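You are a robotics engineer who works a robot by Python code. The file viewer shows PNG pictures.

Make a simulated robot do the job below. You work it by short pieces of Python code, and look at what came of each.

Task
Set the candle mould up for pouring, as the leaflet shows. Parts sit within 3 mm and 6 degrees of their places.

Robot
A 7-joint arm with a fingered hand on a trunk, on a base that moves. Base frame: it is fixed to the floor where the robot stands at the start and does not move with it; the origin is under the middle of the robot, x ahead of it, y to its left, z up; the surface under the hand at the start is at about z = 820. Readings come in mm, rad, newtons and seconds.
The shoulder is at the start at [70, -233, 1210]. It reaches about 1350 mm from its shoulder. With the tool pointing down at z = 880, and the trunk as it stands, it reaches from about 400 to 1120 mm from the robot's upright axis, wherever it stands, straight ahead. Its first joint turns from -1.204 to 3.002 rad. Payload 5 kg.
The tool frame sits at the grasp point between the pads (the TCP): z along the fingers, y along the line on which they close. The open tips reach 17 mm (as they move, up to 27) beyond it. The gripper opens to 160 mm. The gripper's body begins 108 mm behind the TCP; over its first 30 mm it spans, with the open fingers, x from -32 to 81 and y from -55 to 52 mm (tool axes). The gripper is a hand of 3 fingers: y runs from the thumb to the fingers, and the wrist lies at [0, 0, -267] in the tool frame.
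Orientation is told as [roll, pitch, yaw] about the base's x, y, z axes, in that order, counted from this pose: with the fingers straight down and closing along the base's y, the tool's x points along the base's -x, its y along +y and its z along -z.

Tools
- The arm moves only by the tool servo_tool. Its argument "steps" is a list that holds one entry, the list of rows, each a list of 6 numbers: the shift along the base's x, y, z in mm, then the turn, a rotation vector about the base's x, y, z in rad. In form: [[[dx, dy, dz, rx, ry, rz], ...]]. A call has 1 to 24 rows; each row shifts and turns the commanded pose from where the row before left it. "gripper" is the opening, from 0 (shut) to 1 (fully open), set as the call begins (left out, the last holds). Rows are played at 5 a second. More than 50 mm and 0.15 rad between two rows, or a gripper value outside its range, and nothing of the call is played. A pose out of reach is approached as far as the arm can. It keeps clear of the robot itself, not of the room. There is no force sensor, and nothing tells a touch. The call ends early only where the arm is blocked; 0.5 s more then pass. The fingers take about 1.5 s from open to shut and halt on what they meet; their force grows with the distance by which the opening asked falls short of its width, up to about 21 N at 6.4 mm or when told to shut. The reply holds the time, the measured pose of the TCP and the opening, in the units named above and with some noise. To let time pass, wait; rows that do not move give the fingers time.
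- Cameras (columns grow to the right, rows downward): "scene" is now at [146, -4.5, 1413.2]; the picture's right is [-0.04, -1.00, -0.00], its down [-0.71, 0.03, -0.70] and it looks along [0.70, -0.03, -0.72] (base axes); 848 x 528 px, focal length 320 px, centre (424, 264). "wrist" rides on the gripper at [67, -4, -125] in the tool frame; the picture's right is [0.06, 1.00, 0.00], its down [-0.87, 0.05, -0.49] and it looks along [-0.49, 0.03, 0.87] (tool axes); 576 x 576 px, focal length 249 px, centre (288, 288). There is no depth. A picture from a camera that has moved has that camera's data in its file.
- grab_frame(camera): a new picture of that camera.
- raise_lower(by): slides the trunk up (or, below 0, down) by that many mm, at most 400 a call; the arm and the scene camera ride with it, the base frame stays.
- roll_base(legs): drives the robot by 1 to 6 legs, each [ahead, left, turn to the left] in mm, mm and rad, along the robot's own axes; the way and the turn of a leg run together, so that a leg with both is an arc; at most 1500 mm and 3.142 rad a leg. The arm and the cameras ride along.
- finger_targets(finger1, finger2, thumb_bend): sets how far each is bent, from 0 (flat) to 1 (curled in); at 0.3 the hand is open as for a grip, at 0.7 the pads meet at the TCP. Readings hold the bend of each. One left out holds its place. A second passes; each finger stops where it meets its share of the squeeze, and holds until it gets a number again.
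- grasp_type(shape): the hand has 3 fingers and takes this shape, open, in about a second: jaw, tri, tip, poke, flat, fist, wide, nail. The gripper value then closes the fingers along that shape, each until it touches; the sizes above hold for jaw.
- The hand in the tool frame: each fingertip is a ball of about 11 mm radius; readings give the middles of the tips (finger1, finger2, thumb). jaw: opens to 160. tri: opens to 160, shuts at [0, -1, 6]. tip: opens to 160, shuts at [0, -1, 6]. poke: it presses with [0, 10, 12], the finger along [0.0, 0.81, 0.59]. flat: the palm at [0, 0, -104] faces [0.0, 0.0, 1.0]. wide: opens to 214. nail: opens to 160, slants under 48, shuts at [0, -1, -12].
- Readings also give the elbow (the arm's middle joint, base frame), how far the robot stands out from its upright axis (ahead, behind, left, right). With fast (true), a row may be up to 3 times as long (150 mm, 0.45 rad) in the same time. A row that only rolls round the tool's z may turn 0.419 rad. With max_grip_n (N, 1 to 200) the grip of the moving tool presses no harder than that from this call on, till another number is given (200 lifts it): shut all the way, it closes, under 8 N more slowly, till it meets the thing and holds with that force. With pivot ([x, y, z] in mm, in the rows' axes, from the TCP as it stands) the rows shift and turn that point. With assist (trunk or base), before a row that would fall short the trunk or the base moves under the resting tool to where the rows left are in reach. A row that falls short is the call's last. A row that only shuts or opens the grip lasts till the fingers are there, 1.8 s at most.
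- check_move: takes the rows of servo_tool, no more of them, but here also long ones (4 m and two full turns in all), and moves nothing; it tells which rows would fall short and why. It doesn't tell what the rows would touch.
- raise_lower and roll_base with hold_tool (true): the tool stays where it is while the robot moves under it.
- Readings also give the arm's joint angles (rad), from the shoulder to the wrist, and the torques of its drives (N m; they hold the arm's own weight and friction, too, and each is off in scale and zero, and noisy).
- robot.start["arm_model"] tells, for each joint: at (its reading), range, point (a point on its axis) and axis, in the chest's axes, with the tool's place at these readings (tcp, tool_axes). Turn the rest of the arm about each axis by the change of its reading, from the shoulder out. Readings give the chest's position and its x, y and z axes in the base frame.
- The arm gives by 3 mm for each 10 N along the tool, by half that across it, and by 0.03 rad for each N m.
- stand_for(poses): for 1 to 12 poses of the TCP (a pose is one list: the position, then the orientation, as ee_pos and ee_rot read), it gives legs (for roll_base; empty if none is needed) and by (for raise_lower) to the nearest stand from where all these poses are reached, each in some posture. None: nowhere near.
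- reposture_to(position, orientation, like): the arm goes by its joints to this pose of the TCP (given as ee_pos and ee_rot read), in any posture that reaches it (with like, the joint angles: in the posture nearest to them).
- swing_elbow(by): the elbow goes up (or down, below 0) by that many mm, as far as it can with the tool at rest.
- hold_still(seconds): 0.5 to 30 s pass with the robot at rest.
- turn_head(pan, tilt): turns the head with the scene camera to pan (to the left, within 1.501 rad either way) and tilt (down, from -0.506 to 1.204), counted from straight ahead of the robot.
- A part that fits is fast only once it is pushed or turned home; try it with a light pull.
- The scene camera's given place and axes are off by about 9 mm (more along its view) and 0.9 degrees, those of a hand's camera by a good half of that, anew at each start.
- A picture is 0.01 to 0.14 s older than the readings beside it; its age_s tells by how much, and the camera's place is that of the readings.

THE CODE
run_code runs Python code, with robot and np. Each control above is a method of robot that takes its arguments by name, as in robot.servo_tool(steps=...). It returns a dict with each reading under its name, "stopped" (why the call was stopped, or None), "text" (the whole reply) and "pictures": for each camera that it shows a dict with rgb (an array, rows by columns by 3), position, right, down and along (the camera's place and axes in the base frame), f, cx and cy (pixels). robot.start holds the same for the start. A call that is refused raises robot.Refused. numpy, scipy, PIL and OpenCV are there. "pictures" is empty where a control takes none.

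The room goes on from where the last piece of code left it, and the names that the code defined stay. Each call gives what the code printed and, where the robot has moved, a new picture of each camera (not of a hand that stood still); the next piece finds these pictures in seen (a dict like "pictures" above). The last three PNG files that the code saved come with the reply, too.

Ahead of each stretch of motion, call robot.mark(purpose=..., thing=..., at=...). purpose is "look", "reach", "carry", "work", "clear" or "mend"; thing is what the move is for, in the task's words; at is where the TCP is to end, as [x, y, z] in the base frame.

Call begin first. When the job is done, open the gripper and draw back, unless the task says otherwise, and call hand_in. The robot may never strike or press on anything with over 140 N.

Request:
begin()

```text
The code runs in /workdir/runs/start0.
time: 0.0
ee_pos: [606.8, 272.2, 1155.0]
ee_rot: [0.0, -0.001, 0.001]
width: 159.8
shape: jaw
bend: [0.3, 0.3, 0.3]
fingertips: [[14.3, 90.5, 7.2], [-16.0, 89.8, 7.7], [-0.1, -92.3, 4.7]]
joint angles: [2.166, -0.068, -1.625, 1.587, -1.461, 0.588, 1.67]
joint torques: [44.22, 10.92, 13.81, -9.45, 0.15, 0.39, -0.62]
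elbow: [533.7, -155.9, 1522.6]
trunk travel left (down, up): [-600.0, 340.0]
robot x, y, heading: [-2.8, 4.7, -0.0]
stands out: [662.0, 280.0, 375.0, 308.0]
chest position: [5.9, -0.2, 1209.0]
chest axes: [[1.0, 0.0, -0.0043], [0.0, 1.0, 0.0006], [0.0043, -0.0006, 1.0]]
head pan, tilt: [-0.04, 0.792]
at 0 s; pictures: scene, wrist
```

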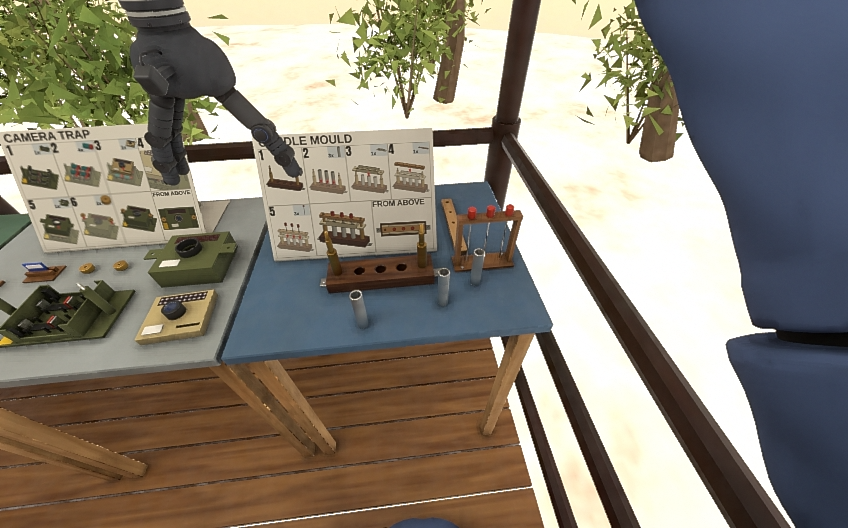

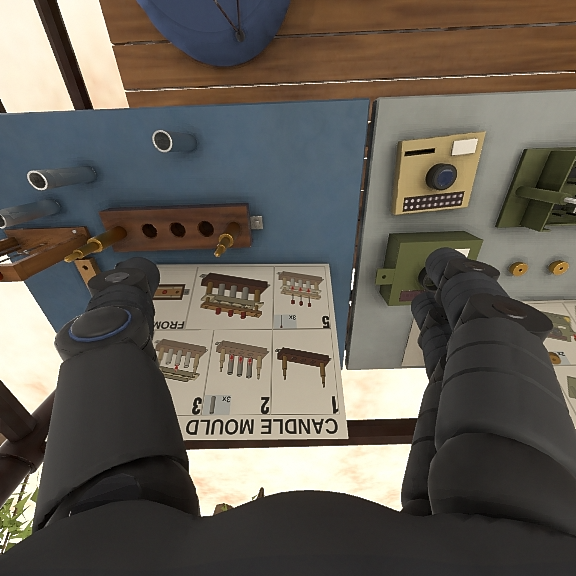

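```python
from PIL import Image
import cv2
print(robot.start.keys())
P=robot.start['pictures']
for k in P:
    print(k,{a:b for a,b in P[k].items() if a!='rgb'})
def crop(p,box,s,name,rot=False):
    im=Image.fromarray(p['rgb'] if isinstance(p,dict) else p).crop(box)
    im=im.resize((im.width*s,im.height*s),Image.LANCZOS)
    if rot: im=im.rotate(180)
    im.save(name)
crop(P['scene'],(250,120,450,270),6,'a.png')
crop(P['scene'],(300,180,560,350),5,'b.png')
crop(P['wrist'],(130,250,360,450),5,'c.png',True)
print(robot.start['arm_model'])
```

```text
dict_keys(['stopped', 'text', 'time', 'ee_pos', 'ee_rot', 'width', 'shape', 'bend', 'fingertips', 'joint angles', 'joint torques', 'elbow', 'trunk travel left (down, up)', 'robot x, y, heading', 'stands out', 'chest position', 'chest axes', 'head pan, tilt', 'pictures', 'arm_model'])
scene {'position': array([ 146. ,   -4.5, 1413.2]), 'right': array([-4.040e-02, -9.992e-01, -4.000e-04]), 'down': array([-0.7148,  0.0292, -0.6987]), 'along': array([ 0.6982, -0.0279, -0.7154]), 'f': 320.5, 'cx': 424.0, 'cy': 264.0, 'age_s': 0.044}
wrist {'position': array([ 538.5,  268.8, 1280.5]), 'right': array([-0.0619,  0.998 ,  0.0011]), 'down': array([0.8693, 0.0534, 0.4913]), 'along': array([ 0.4903,  0.0314, -0.871 ]), 'f': 248.9, 'cx': 288.0, 'cy': 288.0, 'age_s': 0.051}
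{'at': [2.16578, -0.06842, -1.62543, 1.58598, -1.46067, 0.58835, 1.67098], 'range': [[-1.15192, 2.96706], [-0.40143, 2.56563], [-2.56563, 2.56563], [0.03491, 2.51327], [-1.46608, 1.46608], [-2.00713, 2.00713], [-3.00197, 3.00197]], 'point': [[64.8, -144.5, 0.9], [64.8, -232.5, 1.0], [203.6, -220.9, 95.8], [526.5, -156.3, 313.8], [541.3, 268.9, 295.6], [593.9, 274.1, 217.6], [594.3, 274.0, 162.6]], 'axis': [[0.0, -1.0, 0.0006], [0.5641, -0.0005, -0.8257], [0.8238, 0.0688, 0.5627], [-0.5663, 0.055, 0.8224], [0.8233, 0.084, 0.5614], [-0.1002, 0.995, -0.0018], [0.0078, -0.0011, -1.0]], 'slides': [False, False, False, False, False, False, False], 'tcp': [596.0, 273.8, -49.1], 'tool_axes': [[-1.0, -0.0003, -0.0078], [-0.0002, 1.0, -0.0011], [0.0078, -0.0011, -1.0]]}
at 0 s; pictures: a.png, b.png, c.png
```

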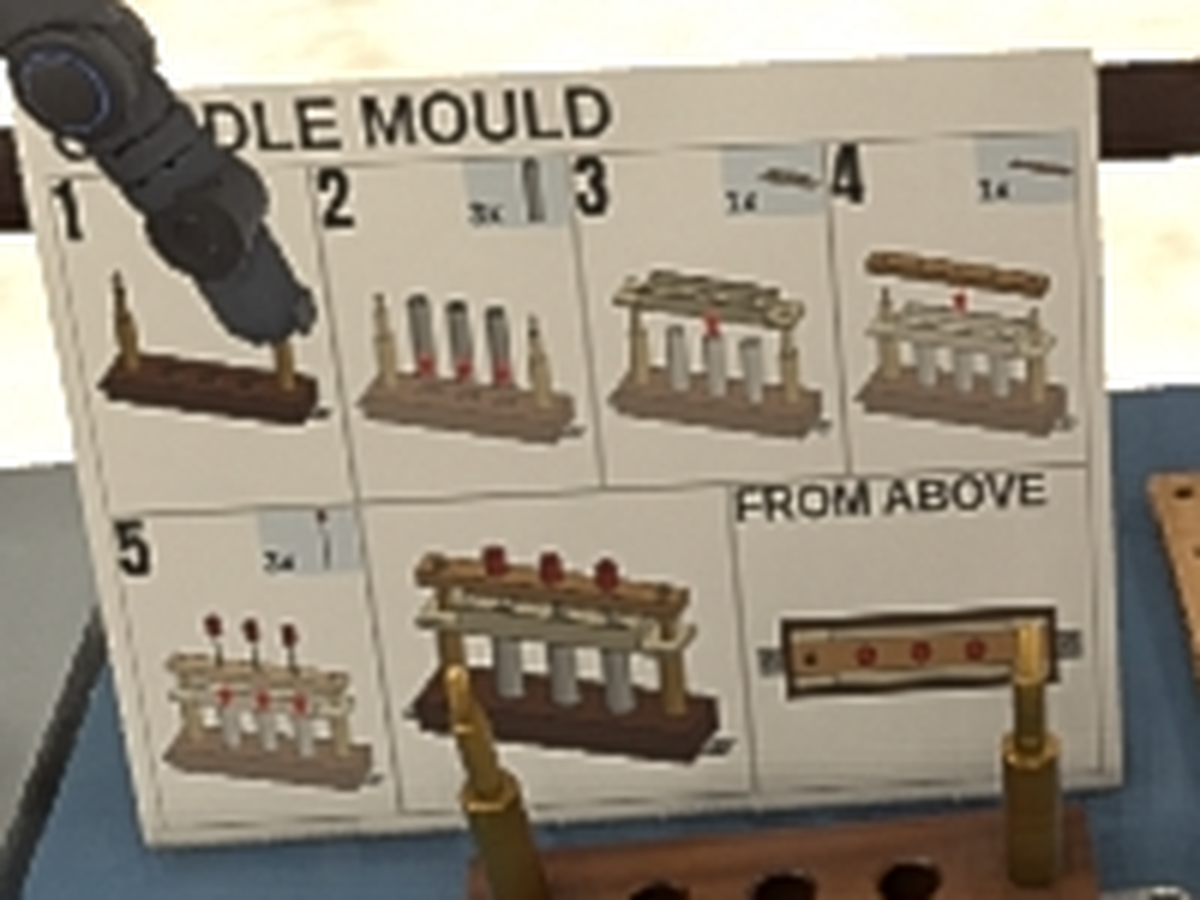

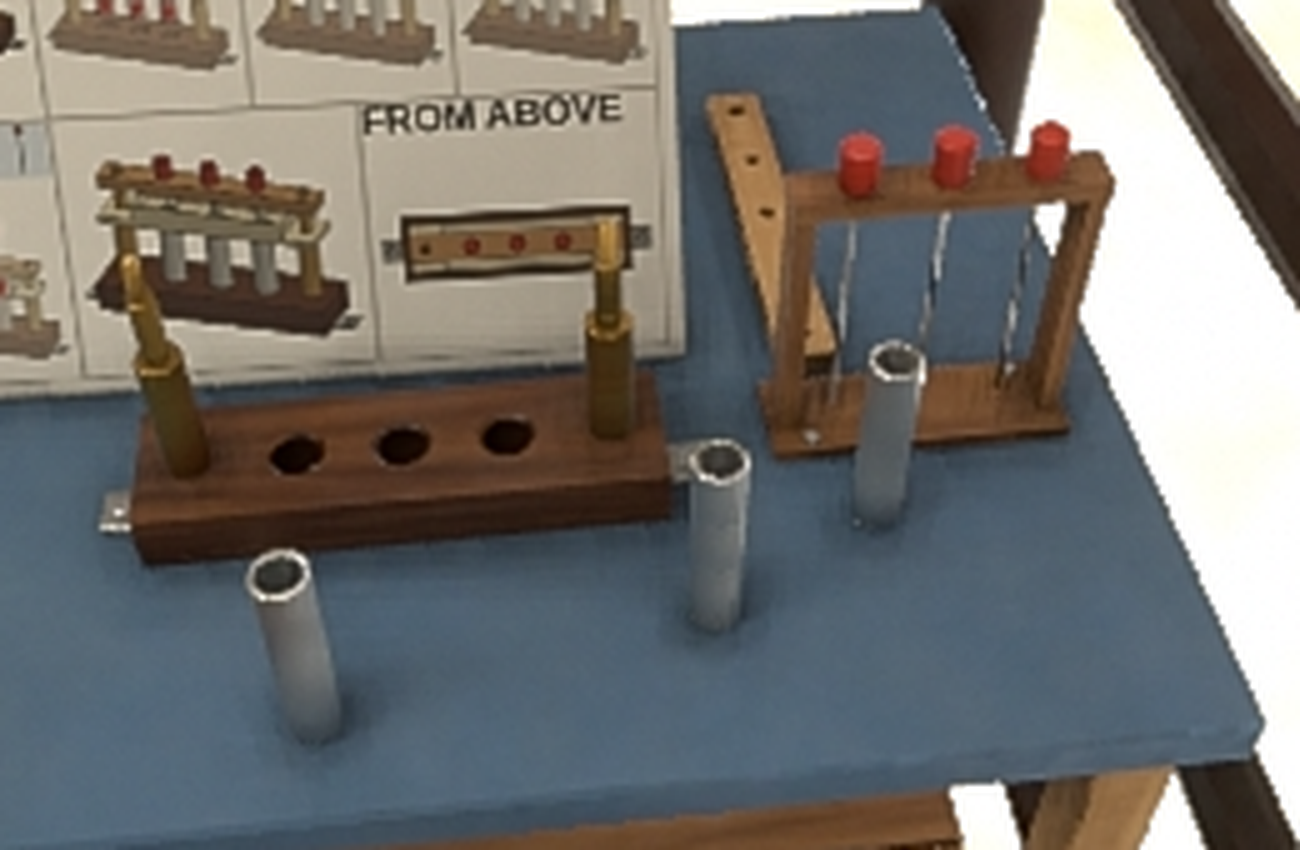

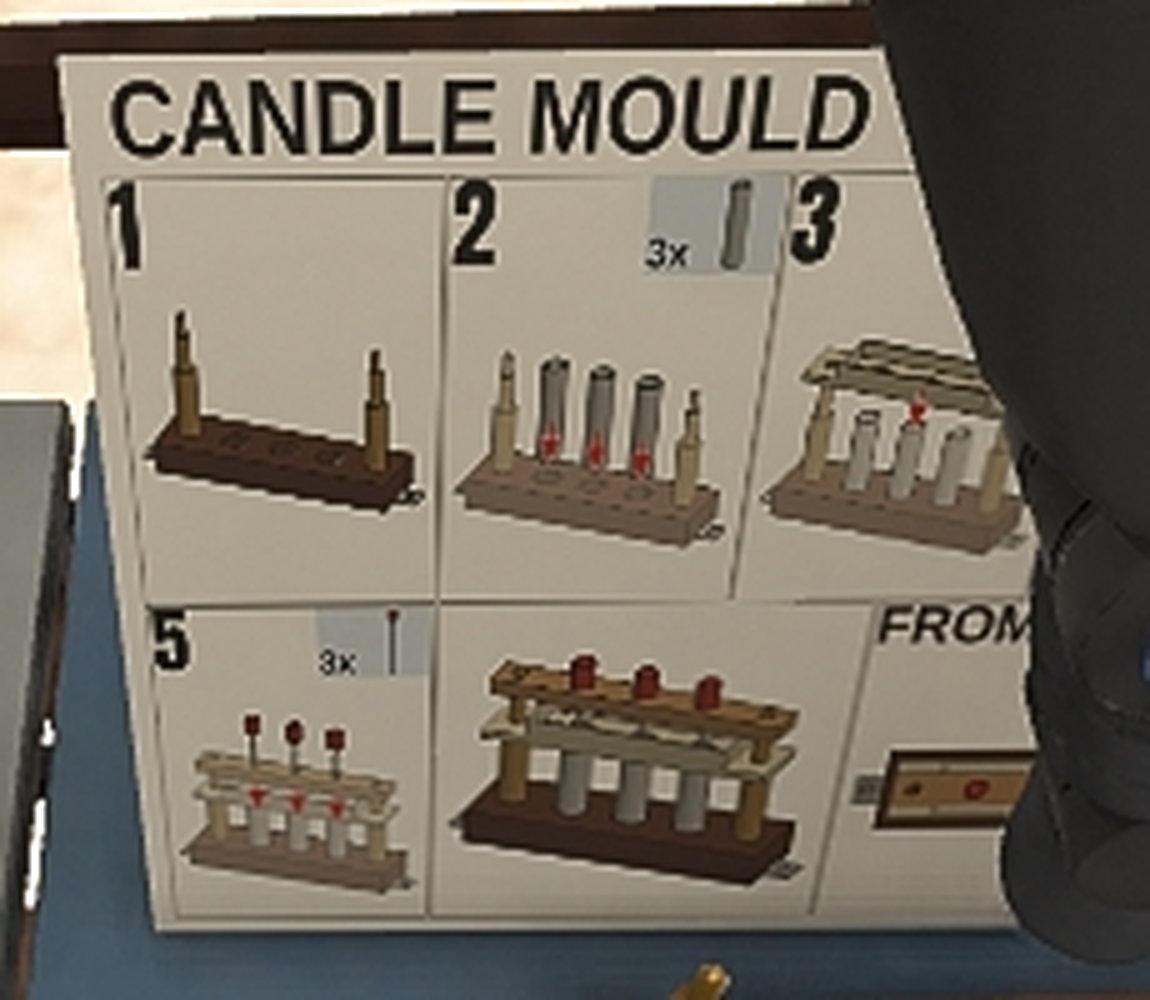

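```python
crop(P['scene'],(0,110,280,380),4,'a.png')
crop(P['wrist'],(0,80,290,330),4,'b.png',True)
crop(P['wrist'],(340,80,576,450),4,'c.png',True)
```

```text
at 0 s; pictures: a.png, b.png, c.png
```

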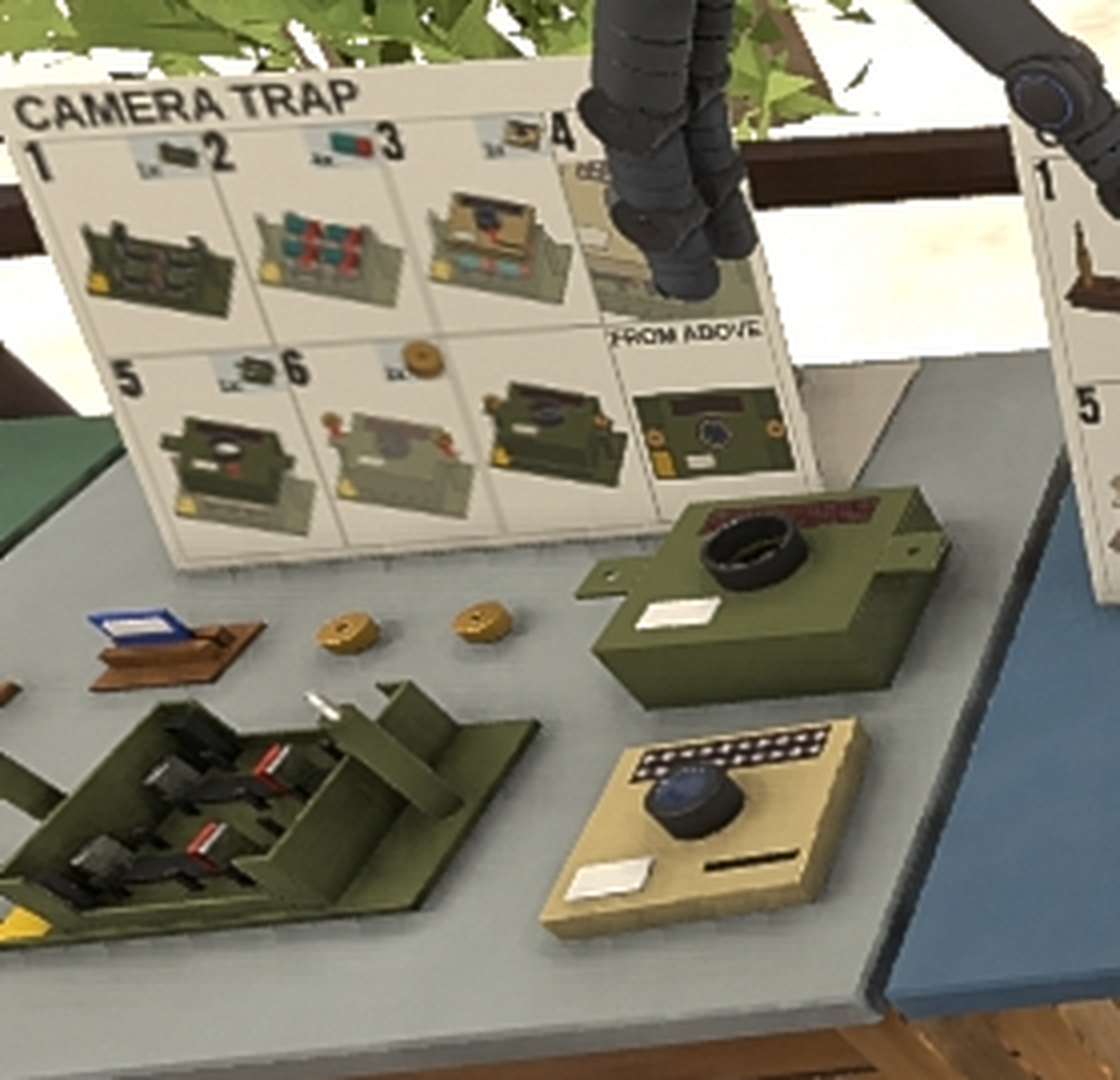

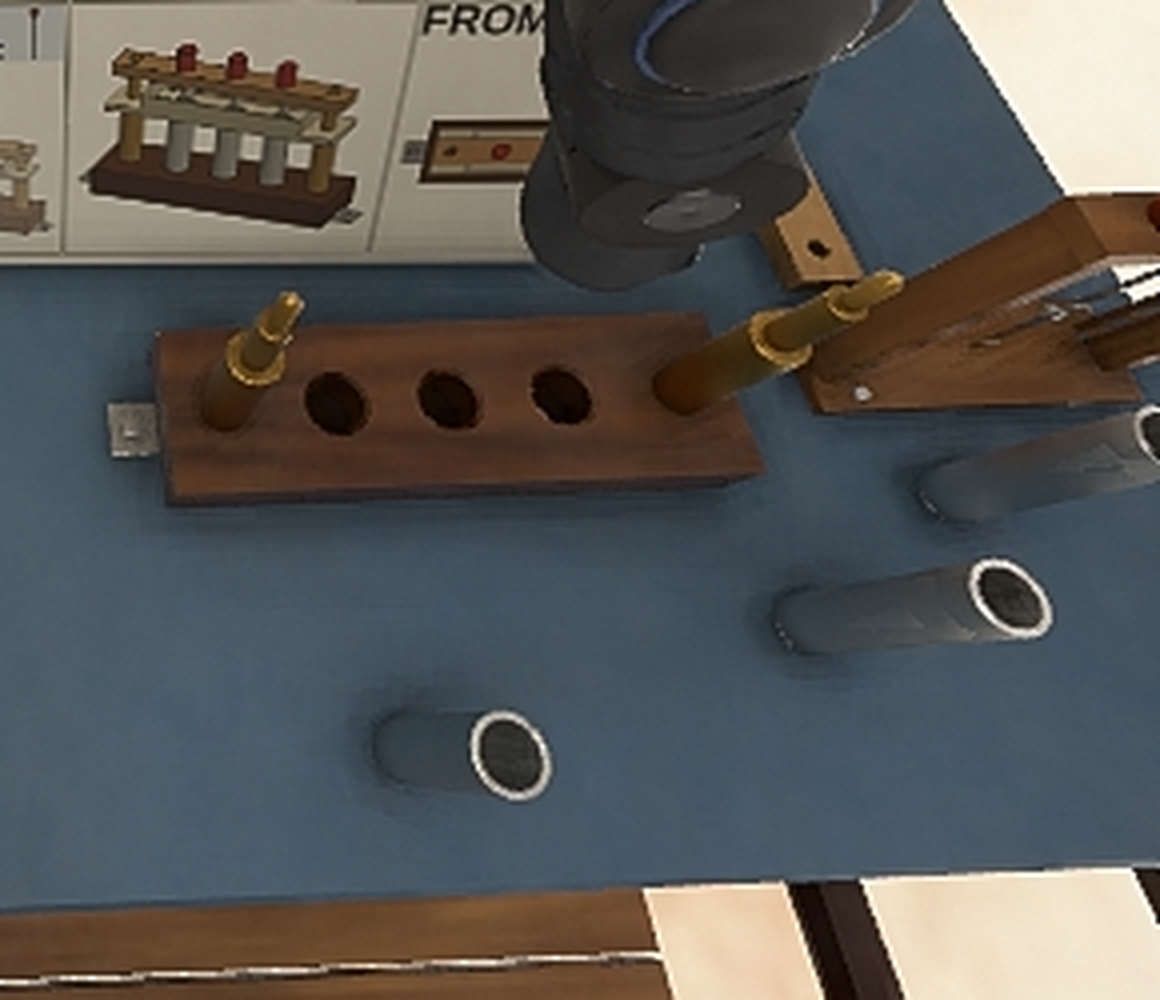

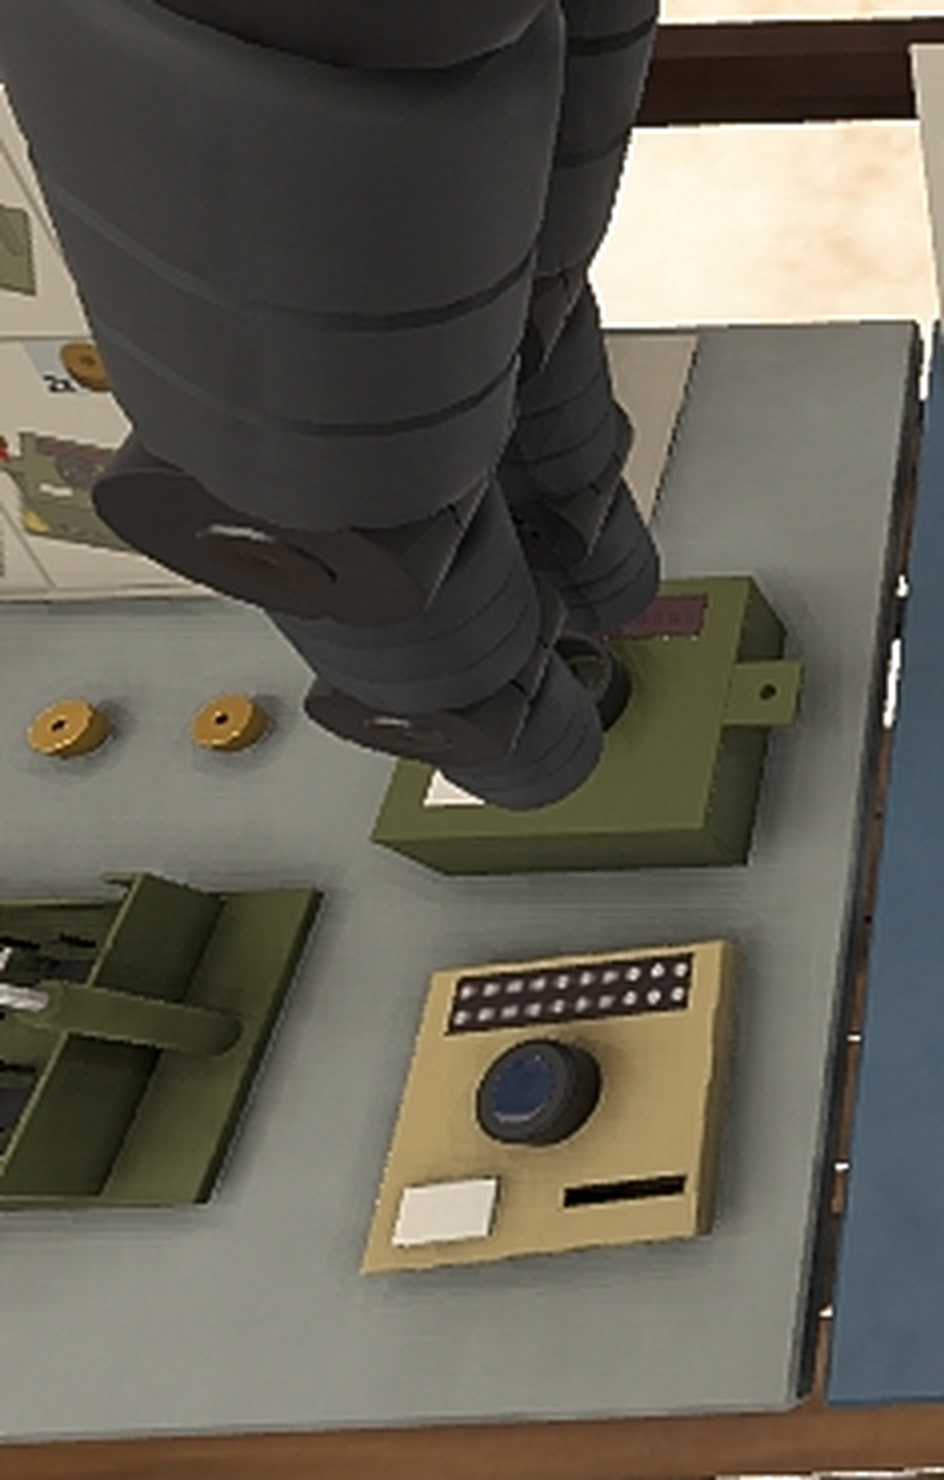

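```python
robot.mark(purpose="look",thing="pouring trough of the candle mould",at=[606.8,272.2,1155.0])
r=robot.turn_head(pan=0.95,tilt=0.6)
print(r['text'])
```

```text
time: 1.7
ee_pos: [607.0, 272.3, 1155.1]
ee_rot: [0.0, 0.001, 0.001]
width: 159.8
shape: jaw
bend: [0.3, 0.3, 0.3]
fingertips: [[14.3, 90.5, 7.2], [-16.0, 89.8, 7.7], [-0.1, -92.3, 4.7]]
joint angles: [2.166, -0.068, -1.625, 1.585, -1.461, 0.59, 1.67]
joint torques: [44.33, 11.32, 13.65, -9.82, 0.14, 0.47, -0.61]
elbow: [533.7, -155.9, 1522.6]
trunk travel left (down, up): [-600.0, 340.0]
robot x, y, heading: [-2.8, 4.7, -0.0]
stands out: [662.0, 280.0, 375.0, 308.0]
chest position: [5.9, -0.2, 1209.0]
chest axes: [[1.0, 0.0, -0.0043], [0.0, 1.0, 0.0006], [0.0043, -0.0006, 1.0]]
head pan, tilt: [0.951, 0.599]
at 2 s; pictures: scene, wrist
```

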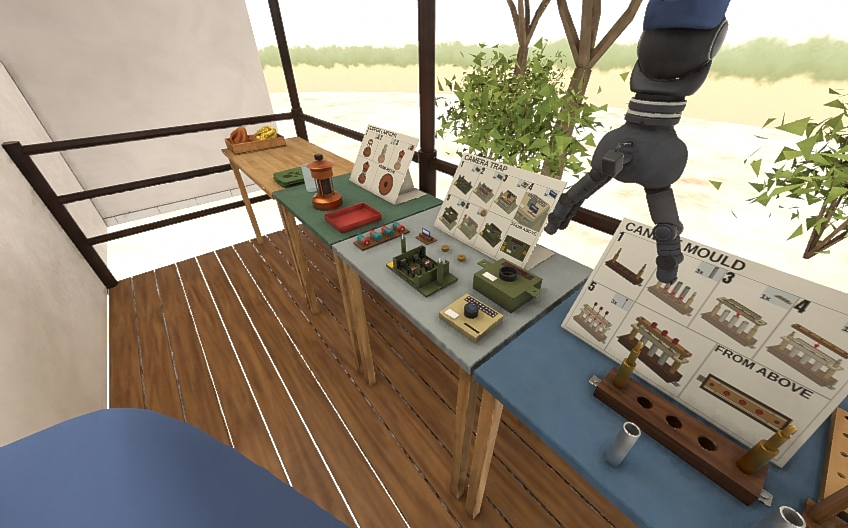

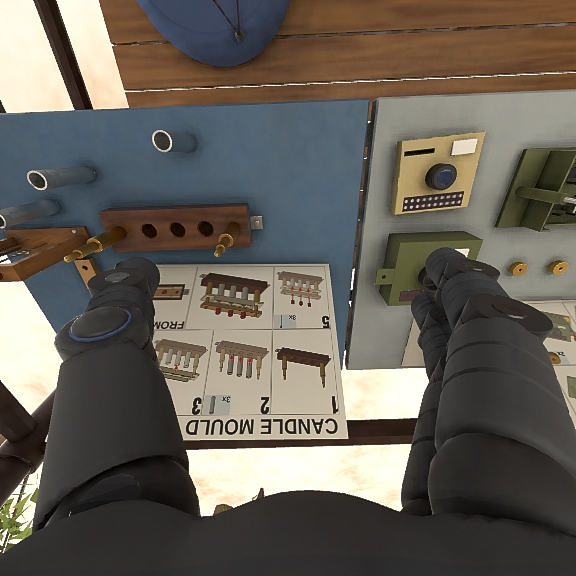

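```python
S1=seen['scene']
crop(S1,(200,110,460,290),5,'a.png')
crop(S1,(550,210,848,490),4,'b.png')
```

```text
at 2 s; pictures: a.png, b.png
```

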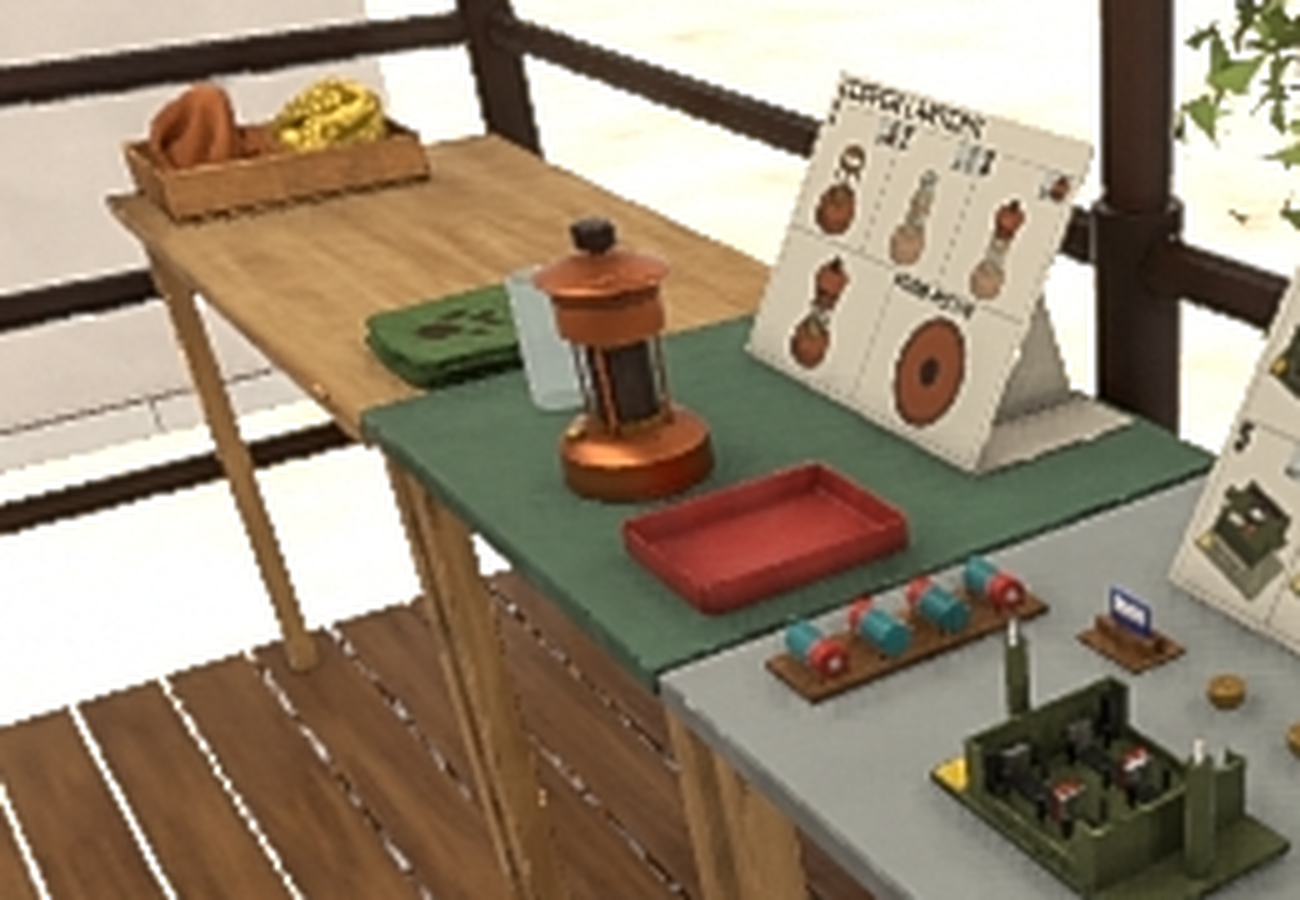

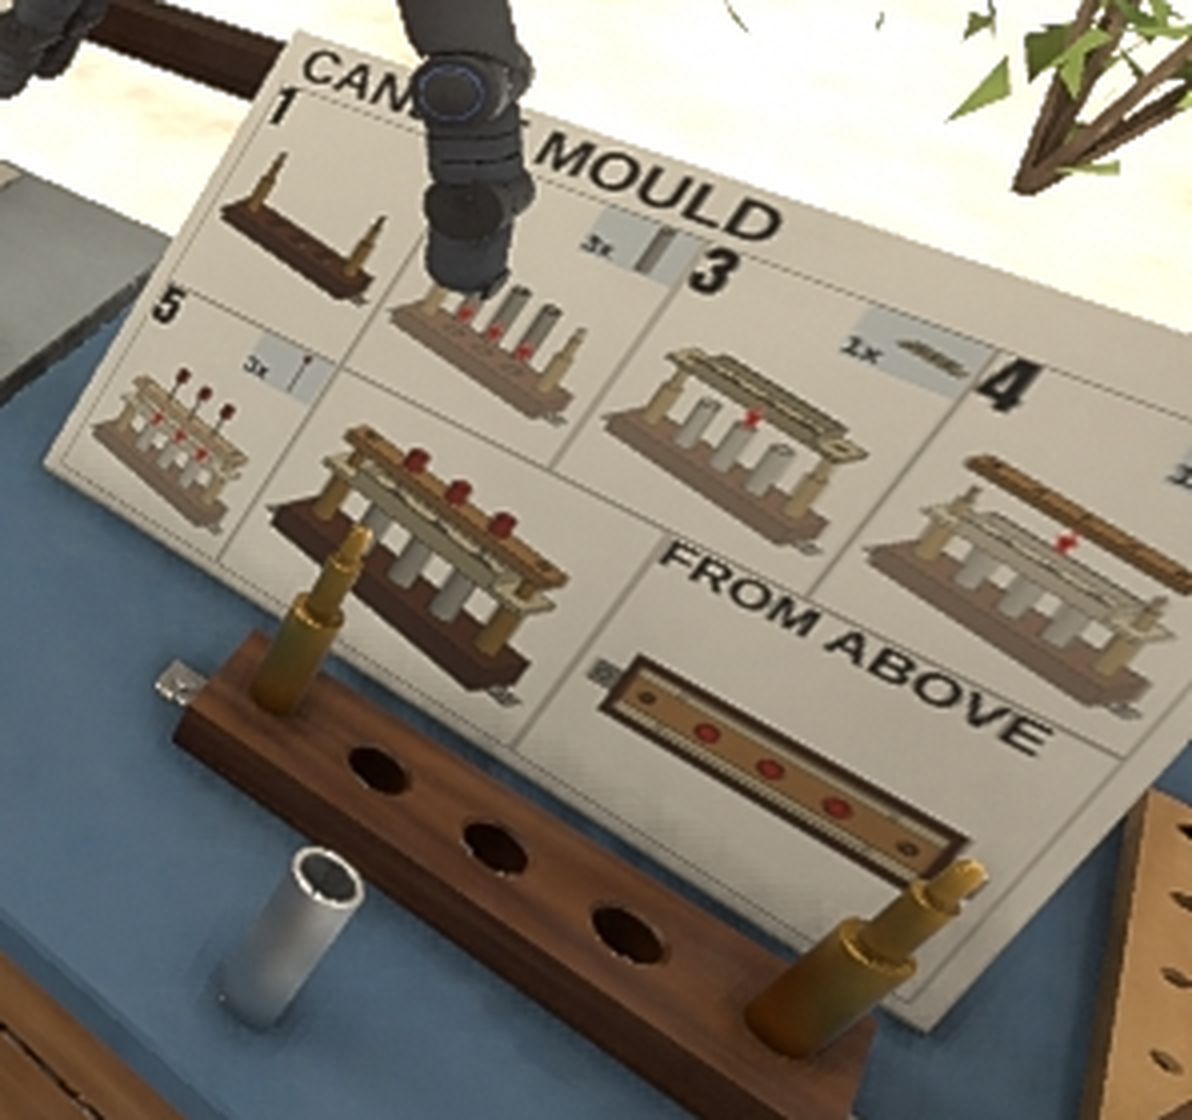

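```python
r=robot.turn_head(pan=-1.1,tilt=0.7)
print(r['head pan, tilt'])
def ray(p,u,v):
    d=p['along']+p['right']*(u-p['cx'])/p['f']+p['down']*(v-p['cy'])/p['f']
    return d/np.linalg.norm(d)
def onz(p,u,v,z):
    d=ray(p,u,v); return p['position']+d*(z-p['position'][2])/d[2]
def proj(p,X):
    d=np.asarray(X,float)-p['position']
    return np.stack([p['cx']+p['f']*(d@p['right'])/(d@p['along']),p['cy']+p['f']*(d@p['down'])/(d@p['along'])],-1)
def tri(obs):
    A=np.zeros((3,3));b=np.zeros(3)
    for p,u,v in obs:
        d=ray(p,u,v);M=np.eye(3)-np.outer(d,d);A+=M;b+=M@p['position']
    X=np.linalg.solve(A,b)
    return X,[np.round(proj(p,X)-[u,v],1) for p,u,v in obs]
S0=P['scene'];W0=P['wrist']
for n,(u,v) in dict(FL=(222,359),FR=(552,325),BR=(487,182),leafBL=(274,261),leafBR=(437,251),t1=(363,324),t2=(443,302),t3=(476,282)).items():
    print(n,onz(S0,u,v,820).round())
print(tri([(S0,432,128),(W0,0,0)]))
print('leaf TL',tri([(S0,252,139),(W0,347.5,439),(S1,624,218)]))
```

```text
[-1.1, 0.7]
FL [475. 388. 820.]
FR [ 528. -299.  820.]
BR [1111. -261.  820.]
leafBL [752. 363. 820.]
leafBR [772. -65. 820.]
t1 [547. 113. 820.]
t2 [600. -67. 820.]
t3 [ 658. -153.  820.]
(array([ 511.44105006,   55.35301411, 1187.89589576]), [array([-65.6,  57.1]), array([-579.2,  -41.8])])
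leaf TL (array([ 893.36269539,  368.87263947, 1084.19800621]), [array([-1. , -0.9]), array([-4. ,  4.4]), array([-3.6,  2.2])])
at 4 s; pictures: scene, wrist
```

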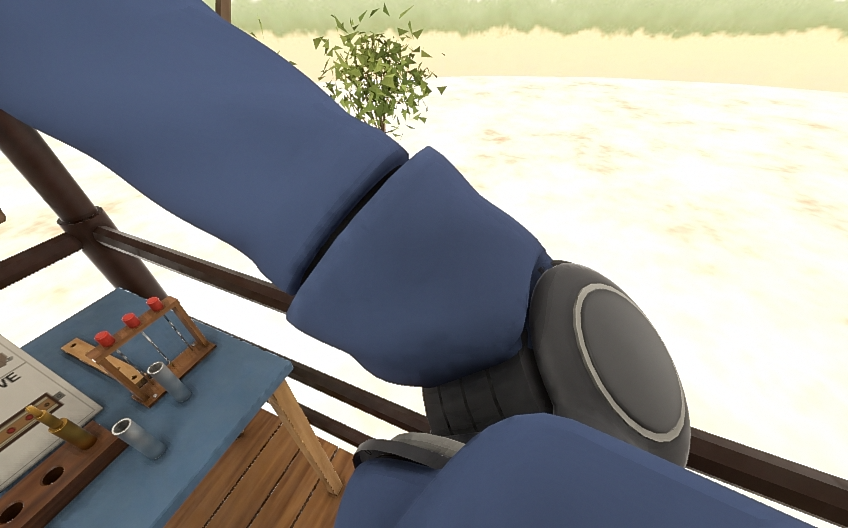

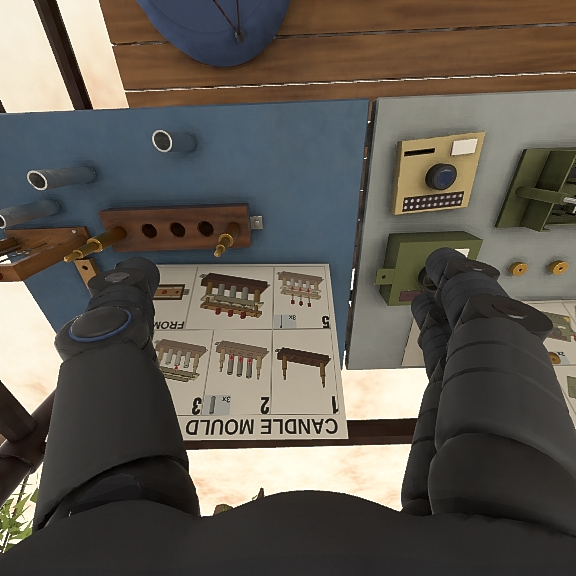

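```python
S2=seen['scene']
crop(S2,(0,270,300,500),4,'a.png')
r=robot.turn_head(pan=1.5,tilt=0.55)
print(r['head pan, tilt'])
```

```text
[1.499, 0.55]
at 7 s; pictures: scene, wrist, a.png
```

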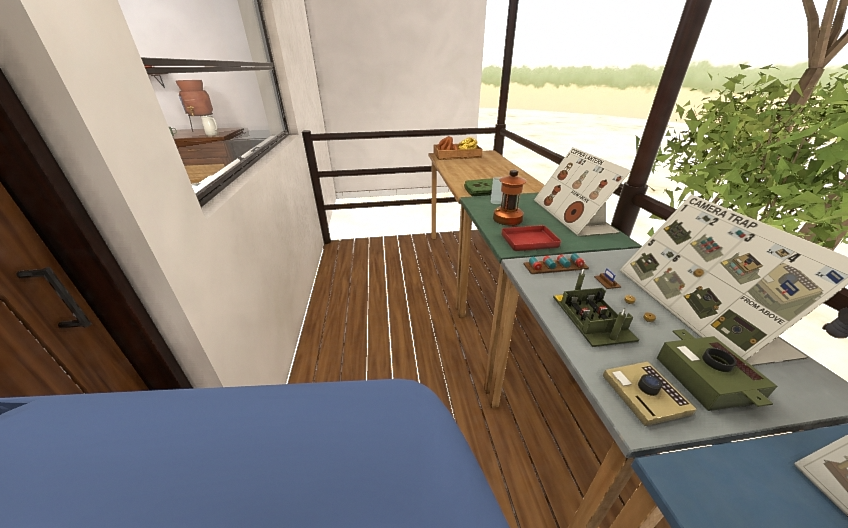

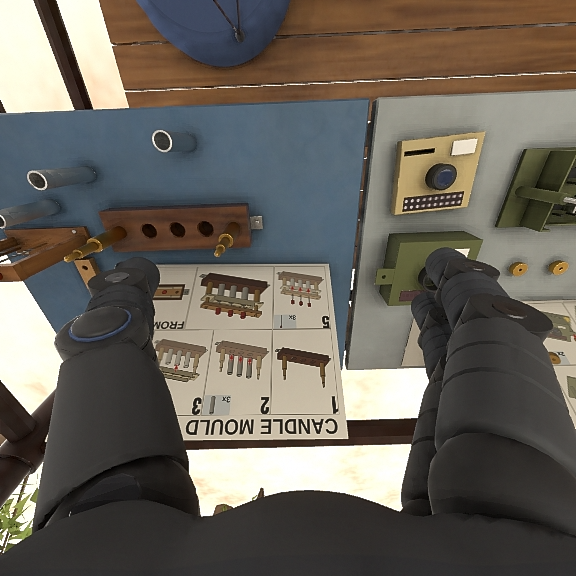

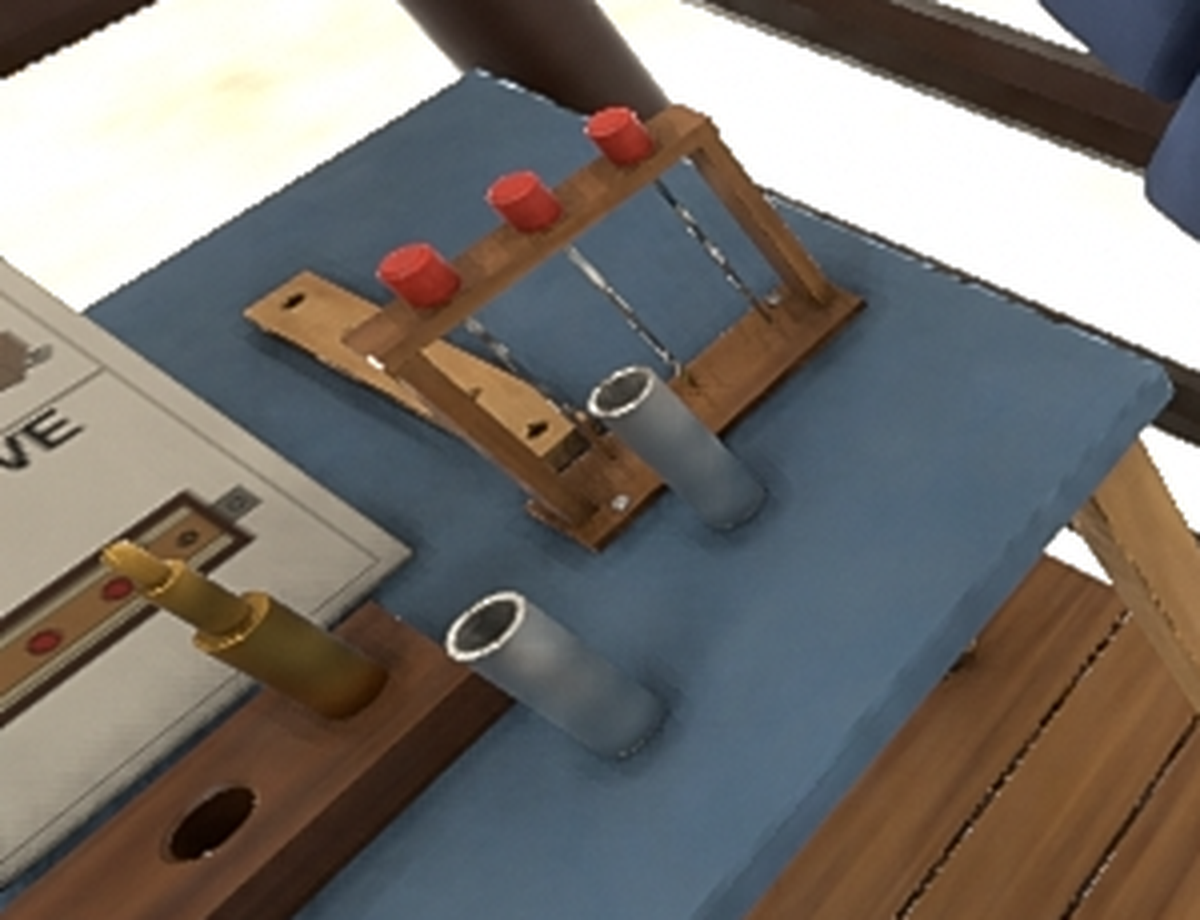

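```python
S3=seen['scene']
robot.mark(purpose="look",thing="candle mould",at=[606.8,272.2,1155.0])
r=robot.turn_head(pan=0.0,tilt=0.8)
S4=robot.grab_frame(camera='scene')['pictures']['scene']
from PIL import ImageDraw
def gcrop(p,box,s,name,step=10,pts=None,gain=1.0):
    a=p['rgb'] if isinstance(p,dict) else p
    if gain!=1.0: a=np.clip(255*(a/255.)**(1/gain),0,255).astype(np.uint8)
    im=Image.fromarray(a).crop(box)
    im=im.resize((im.width*s,im.height*s),Image.BICUBIC)
    d=ImageDraw.Draw(im)
    if step:
      for u in range((box[0]//step+1)*step,box[2],step):
        x=(u-box[0])*s; d.line([(x,0),(x,8)],fill=(255,255,0)); d.text((x+2,8),str(u),fill=(255,255,0))
        for v in range((box[1]//step+1)*step,box[3],step):
            y=(v-box[1])*s; d.point([(x,y),(x+1,y),(x,y+1),(x-1,y),(x,y-1)],fill=(0,255,255))
      for v in range((box[1]//step+1)*step,box[3],step):
        y=(v-box[1])*s; d.line([(0,y),(8,y)],fill=(255,255,0)); d.text((10,y-5),str(v),fill=(255,255,0))
    if pts is not None:
        for q in np.reshape(pts,(-1,2)):
            x=(q[0]-box[0])*s;y=(q[1]-box[1])*s
            d.ellipse([x-1,y-1,x+1,y+1],fill=(0,255,0))
    im.save(name)
gcrop(S4,(320,190,540,340),6,'a.png')
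gcrop(W0,(0,120,280,290),5,'b.png')
```

```text
at 9 s; pictures: scene, wrist, a.png, b.png
```

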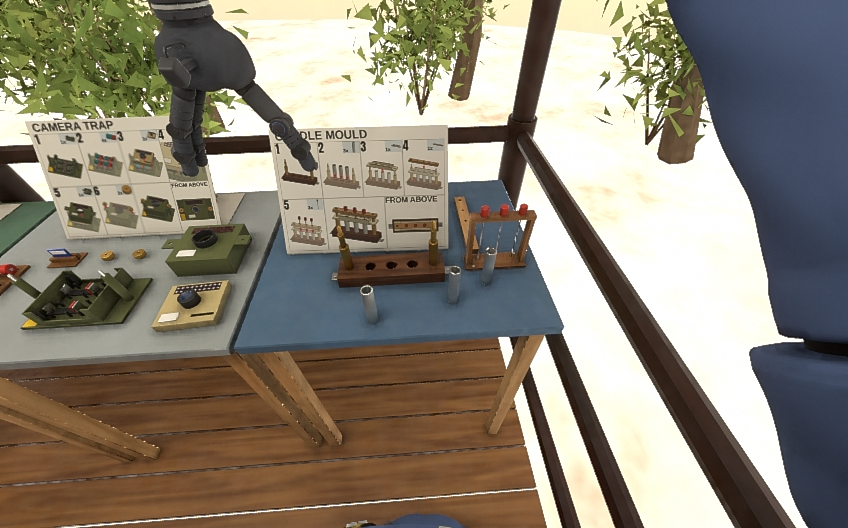

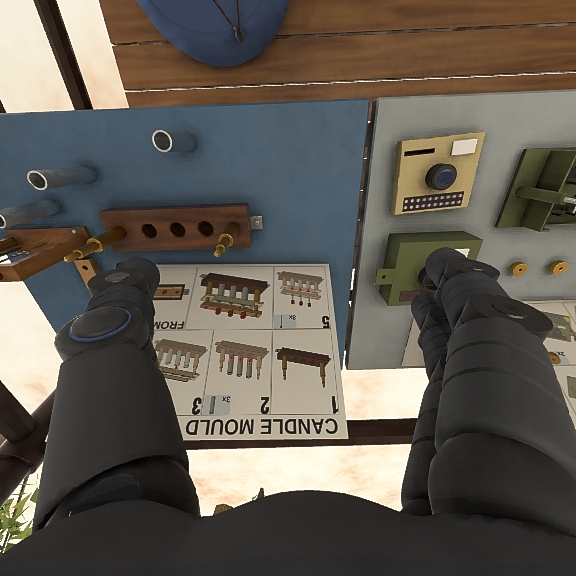

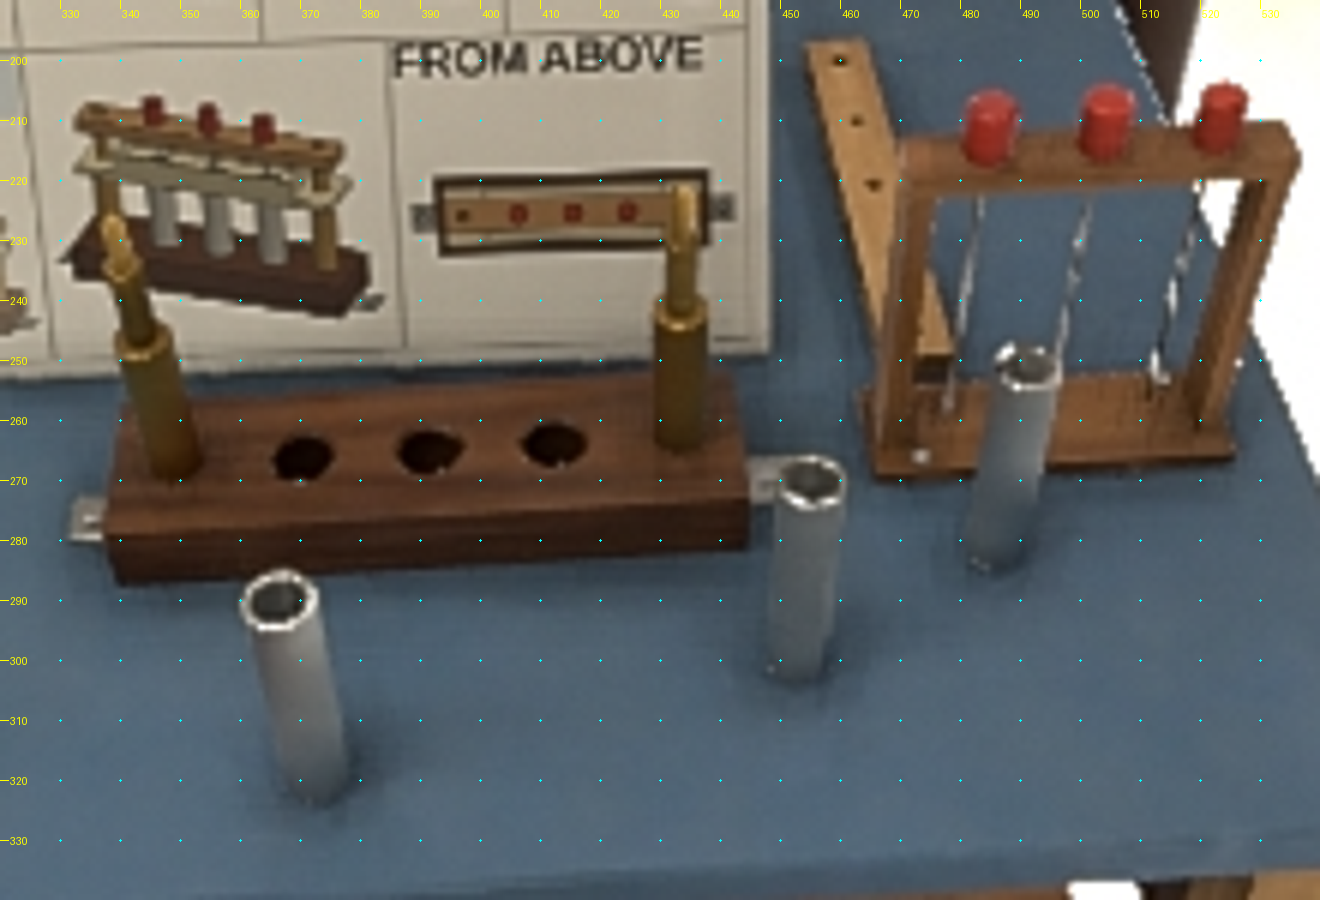

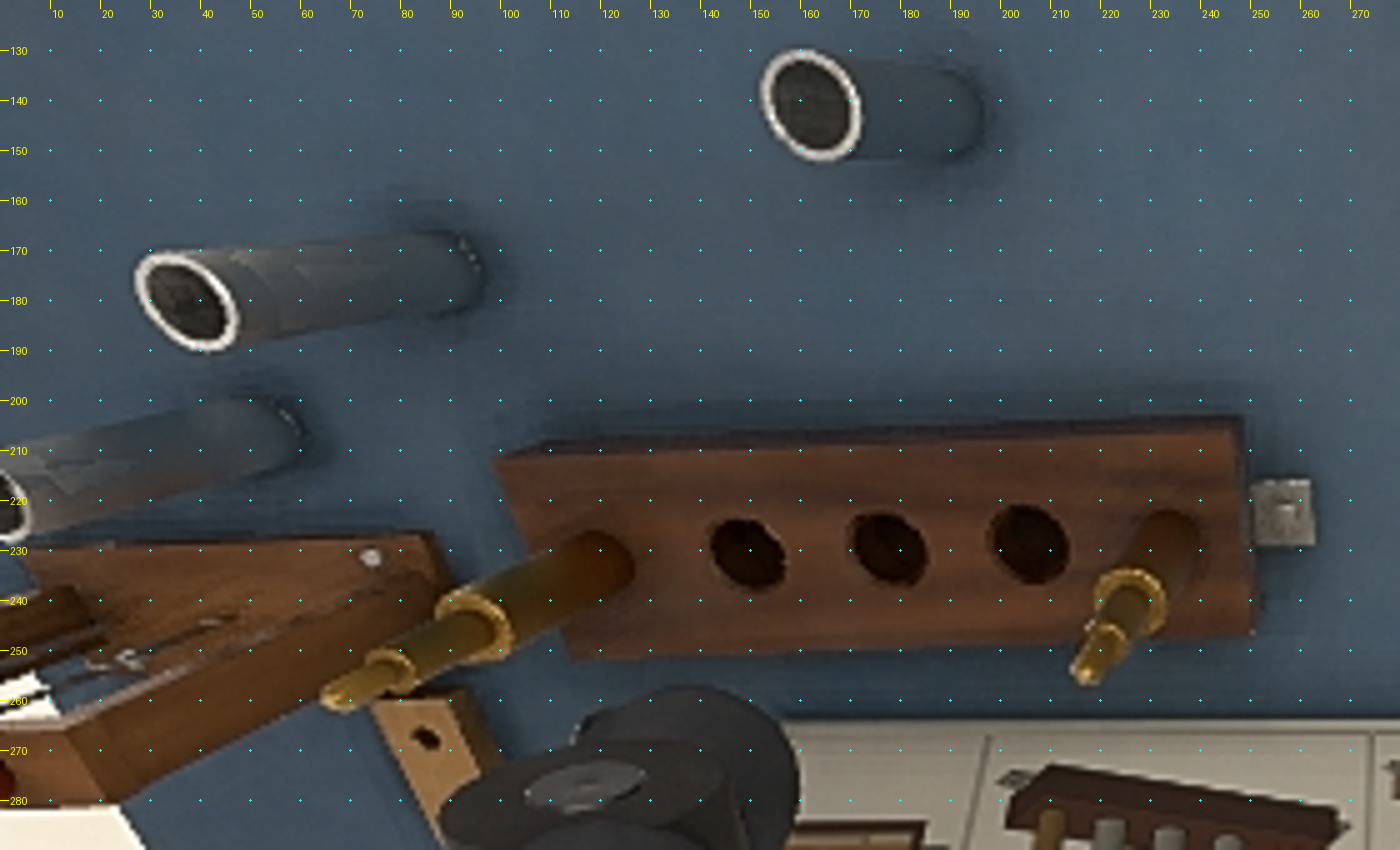

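```python
np.set_printoptions(suppress=True,precision=2,linewidth=150)
F={'t1':((366.6,290),(162.2,141)),'t2':((455.3,270.2),(37.3,180.3)),
'hL':((370.5,266.2),(205.8,228.8)),'hM':((391.7,265.2),(177.8,229.6)),'hR':((412.3,263.8),(149.6,230.6)),
'pLtip':((338.8,226.5),(217,255)),'pRtip':((433.8,221.5),(66,260)),
'pLs1':((343.5,247),(226,240)),'pRs1':((433.3,242),(95,245)),
'cFL':((337.5,277.5),(247,206)),'cFR':((444.8,272.5),(98.5,212)),'screwL':((335,276.5),(257.3,222)),'rackscrew':((473.5,266),(74.2,231.3)),'barh':((474.5,245),(85.3,267.6))}
for k,(a,b) in F.items():
    X,e=tri([(S4,*a),(W0,*b)]);print(k,X,e)
```

```text
t1 [541.88 113.49 925.85] [array([-0.6,  0.5]), array([-0.9,  0.8])]
t2 [598.3  -63.71 921.08] [array([-0.5,  0.8]), array([-1.2,  1. ])]
hL [672.47 131.46 853.42] [array([-1.1,  1.1]), array([-1.6,  1.4])]
hM [678.03  81.21 850.64] [array([-1.1,  1.2]), array([-1.6,  1.5])]
hR [682.97  31.35 850.36] [array([-1. ,  1.2]), array([-1.6,  1.5])]
pLtip [667.45 182.26 979.8 ] [array([-1.2,  1.3]), array([-2.1,  1.9])]
pRtip [688.49 -18.96 976.03] [array([-0.8,  1.4]), array([-2.1,  1.9])]
pLs1 [665.86 182.14 923.06] [array([-1.1,  1. ]), array([-1.6,  1.4])]
pRs1 [688.01 -19.15 917.75] [array([-0.7,  1.1]), array([-1.4,  1.3])]
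cFL [629.05 203.09 860.49] [array([-2. ,  1.4]), array([-2.7,  2. ])]
cFR [654.85 -46.99 851.02] [array([-0.7,  1. ]), array([-1.3,  1.1])]
screwL [660.64 218.84 830.58] [array([-1.1,  0.7]), array([-1.3,  1. ])]
rackscrew [ 700.86 -122.61  824.67] [array([-0.6,  1. ]), array([-1.2,  1.1])]
barh [ 779.86 -132.95  820.77] [array([-1. ,  1.7]), array([-2.1,  2. ])]
at 9 s; pictures: none, as the robot has not moved
```

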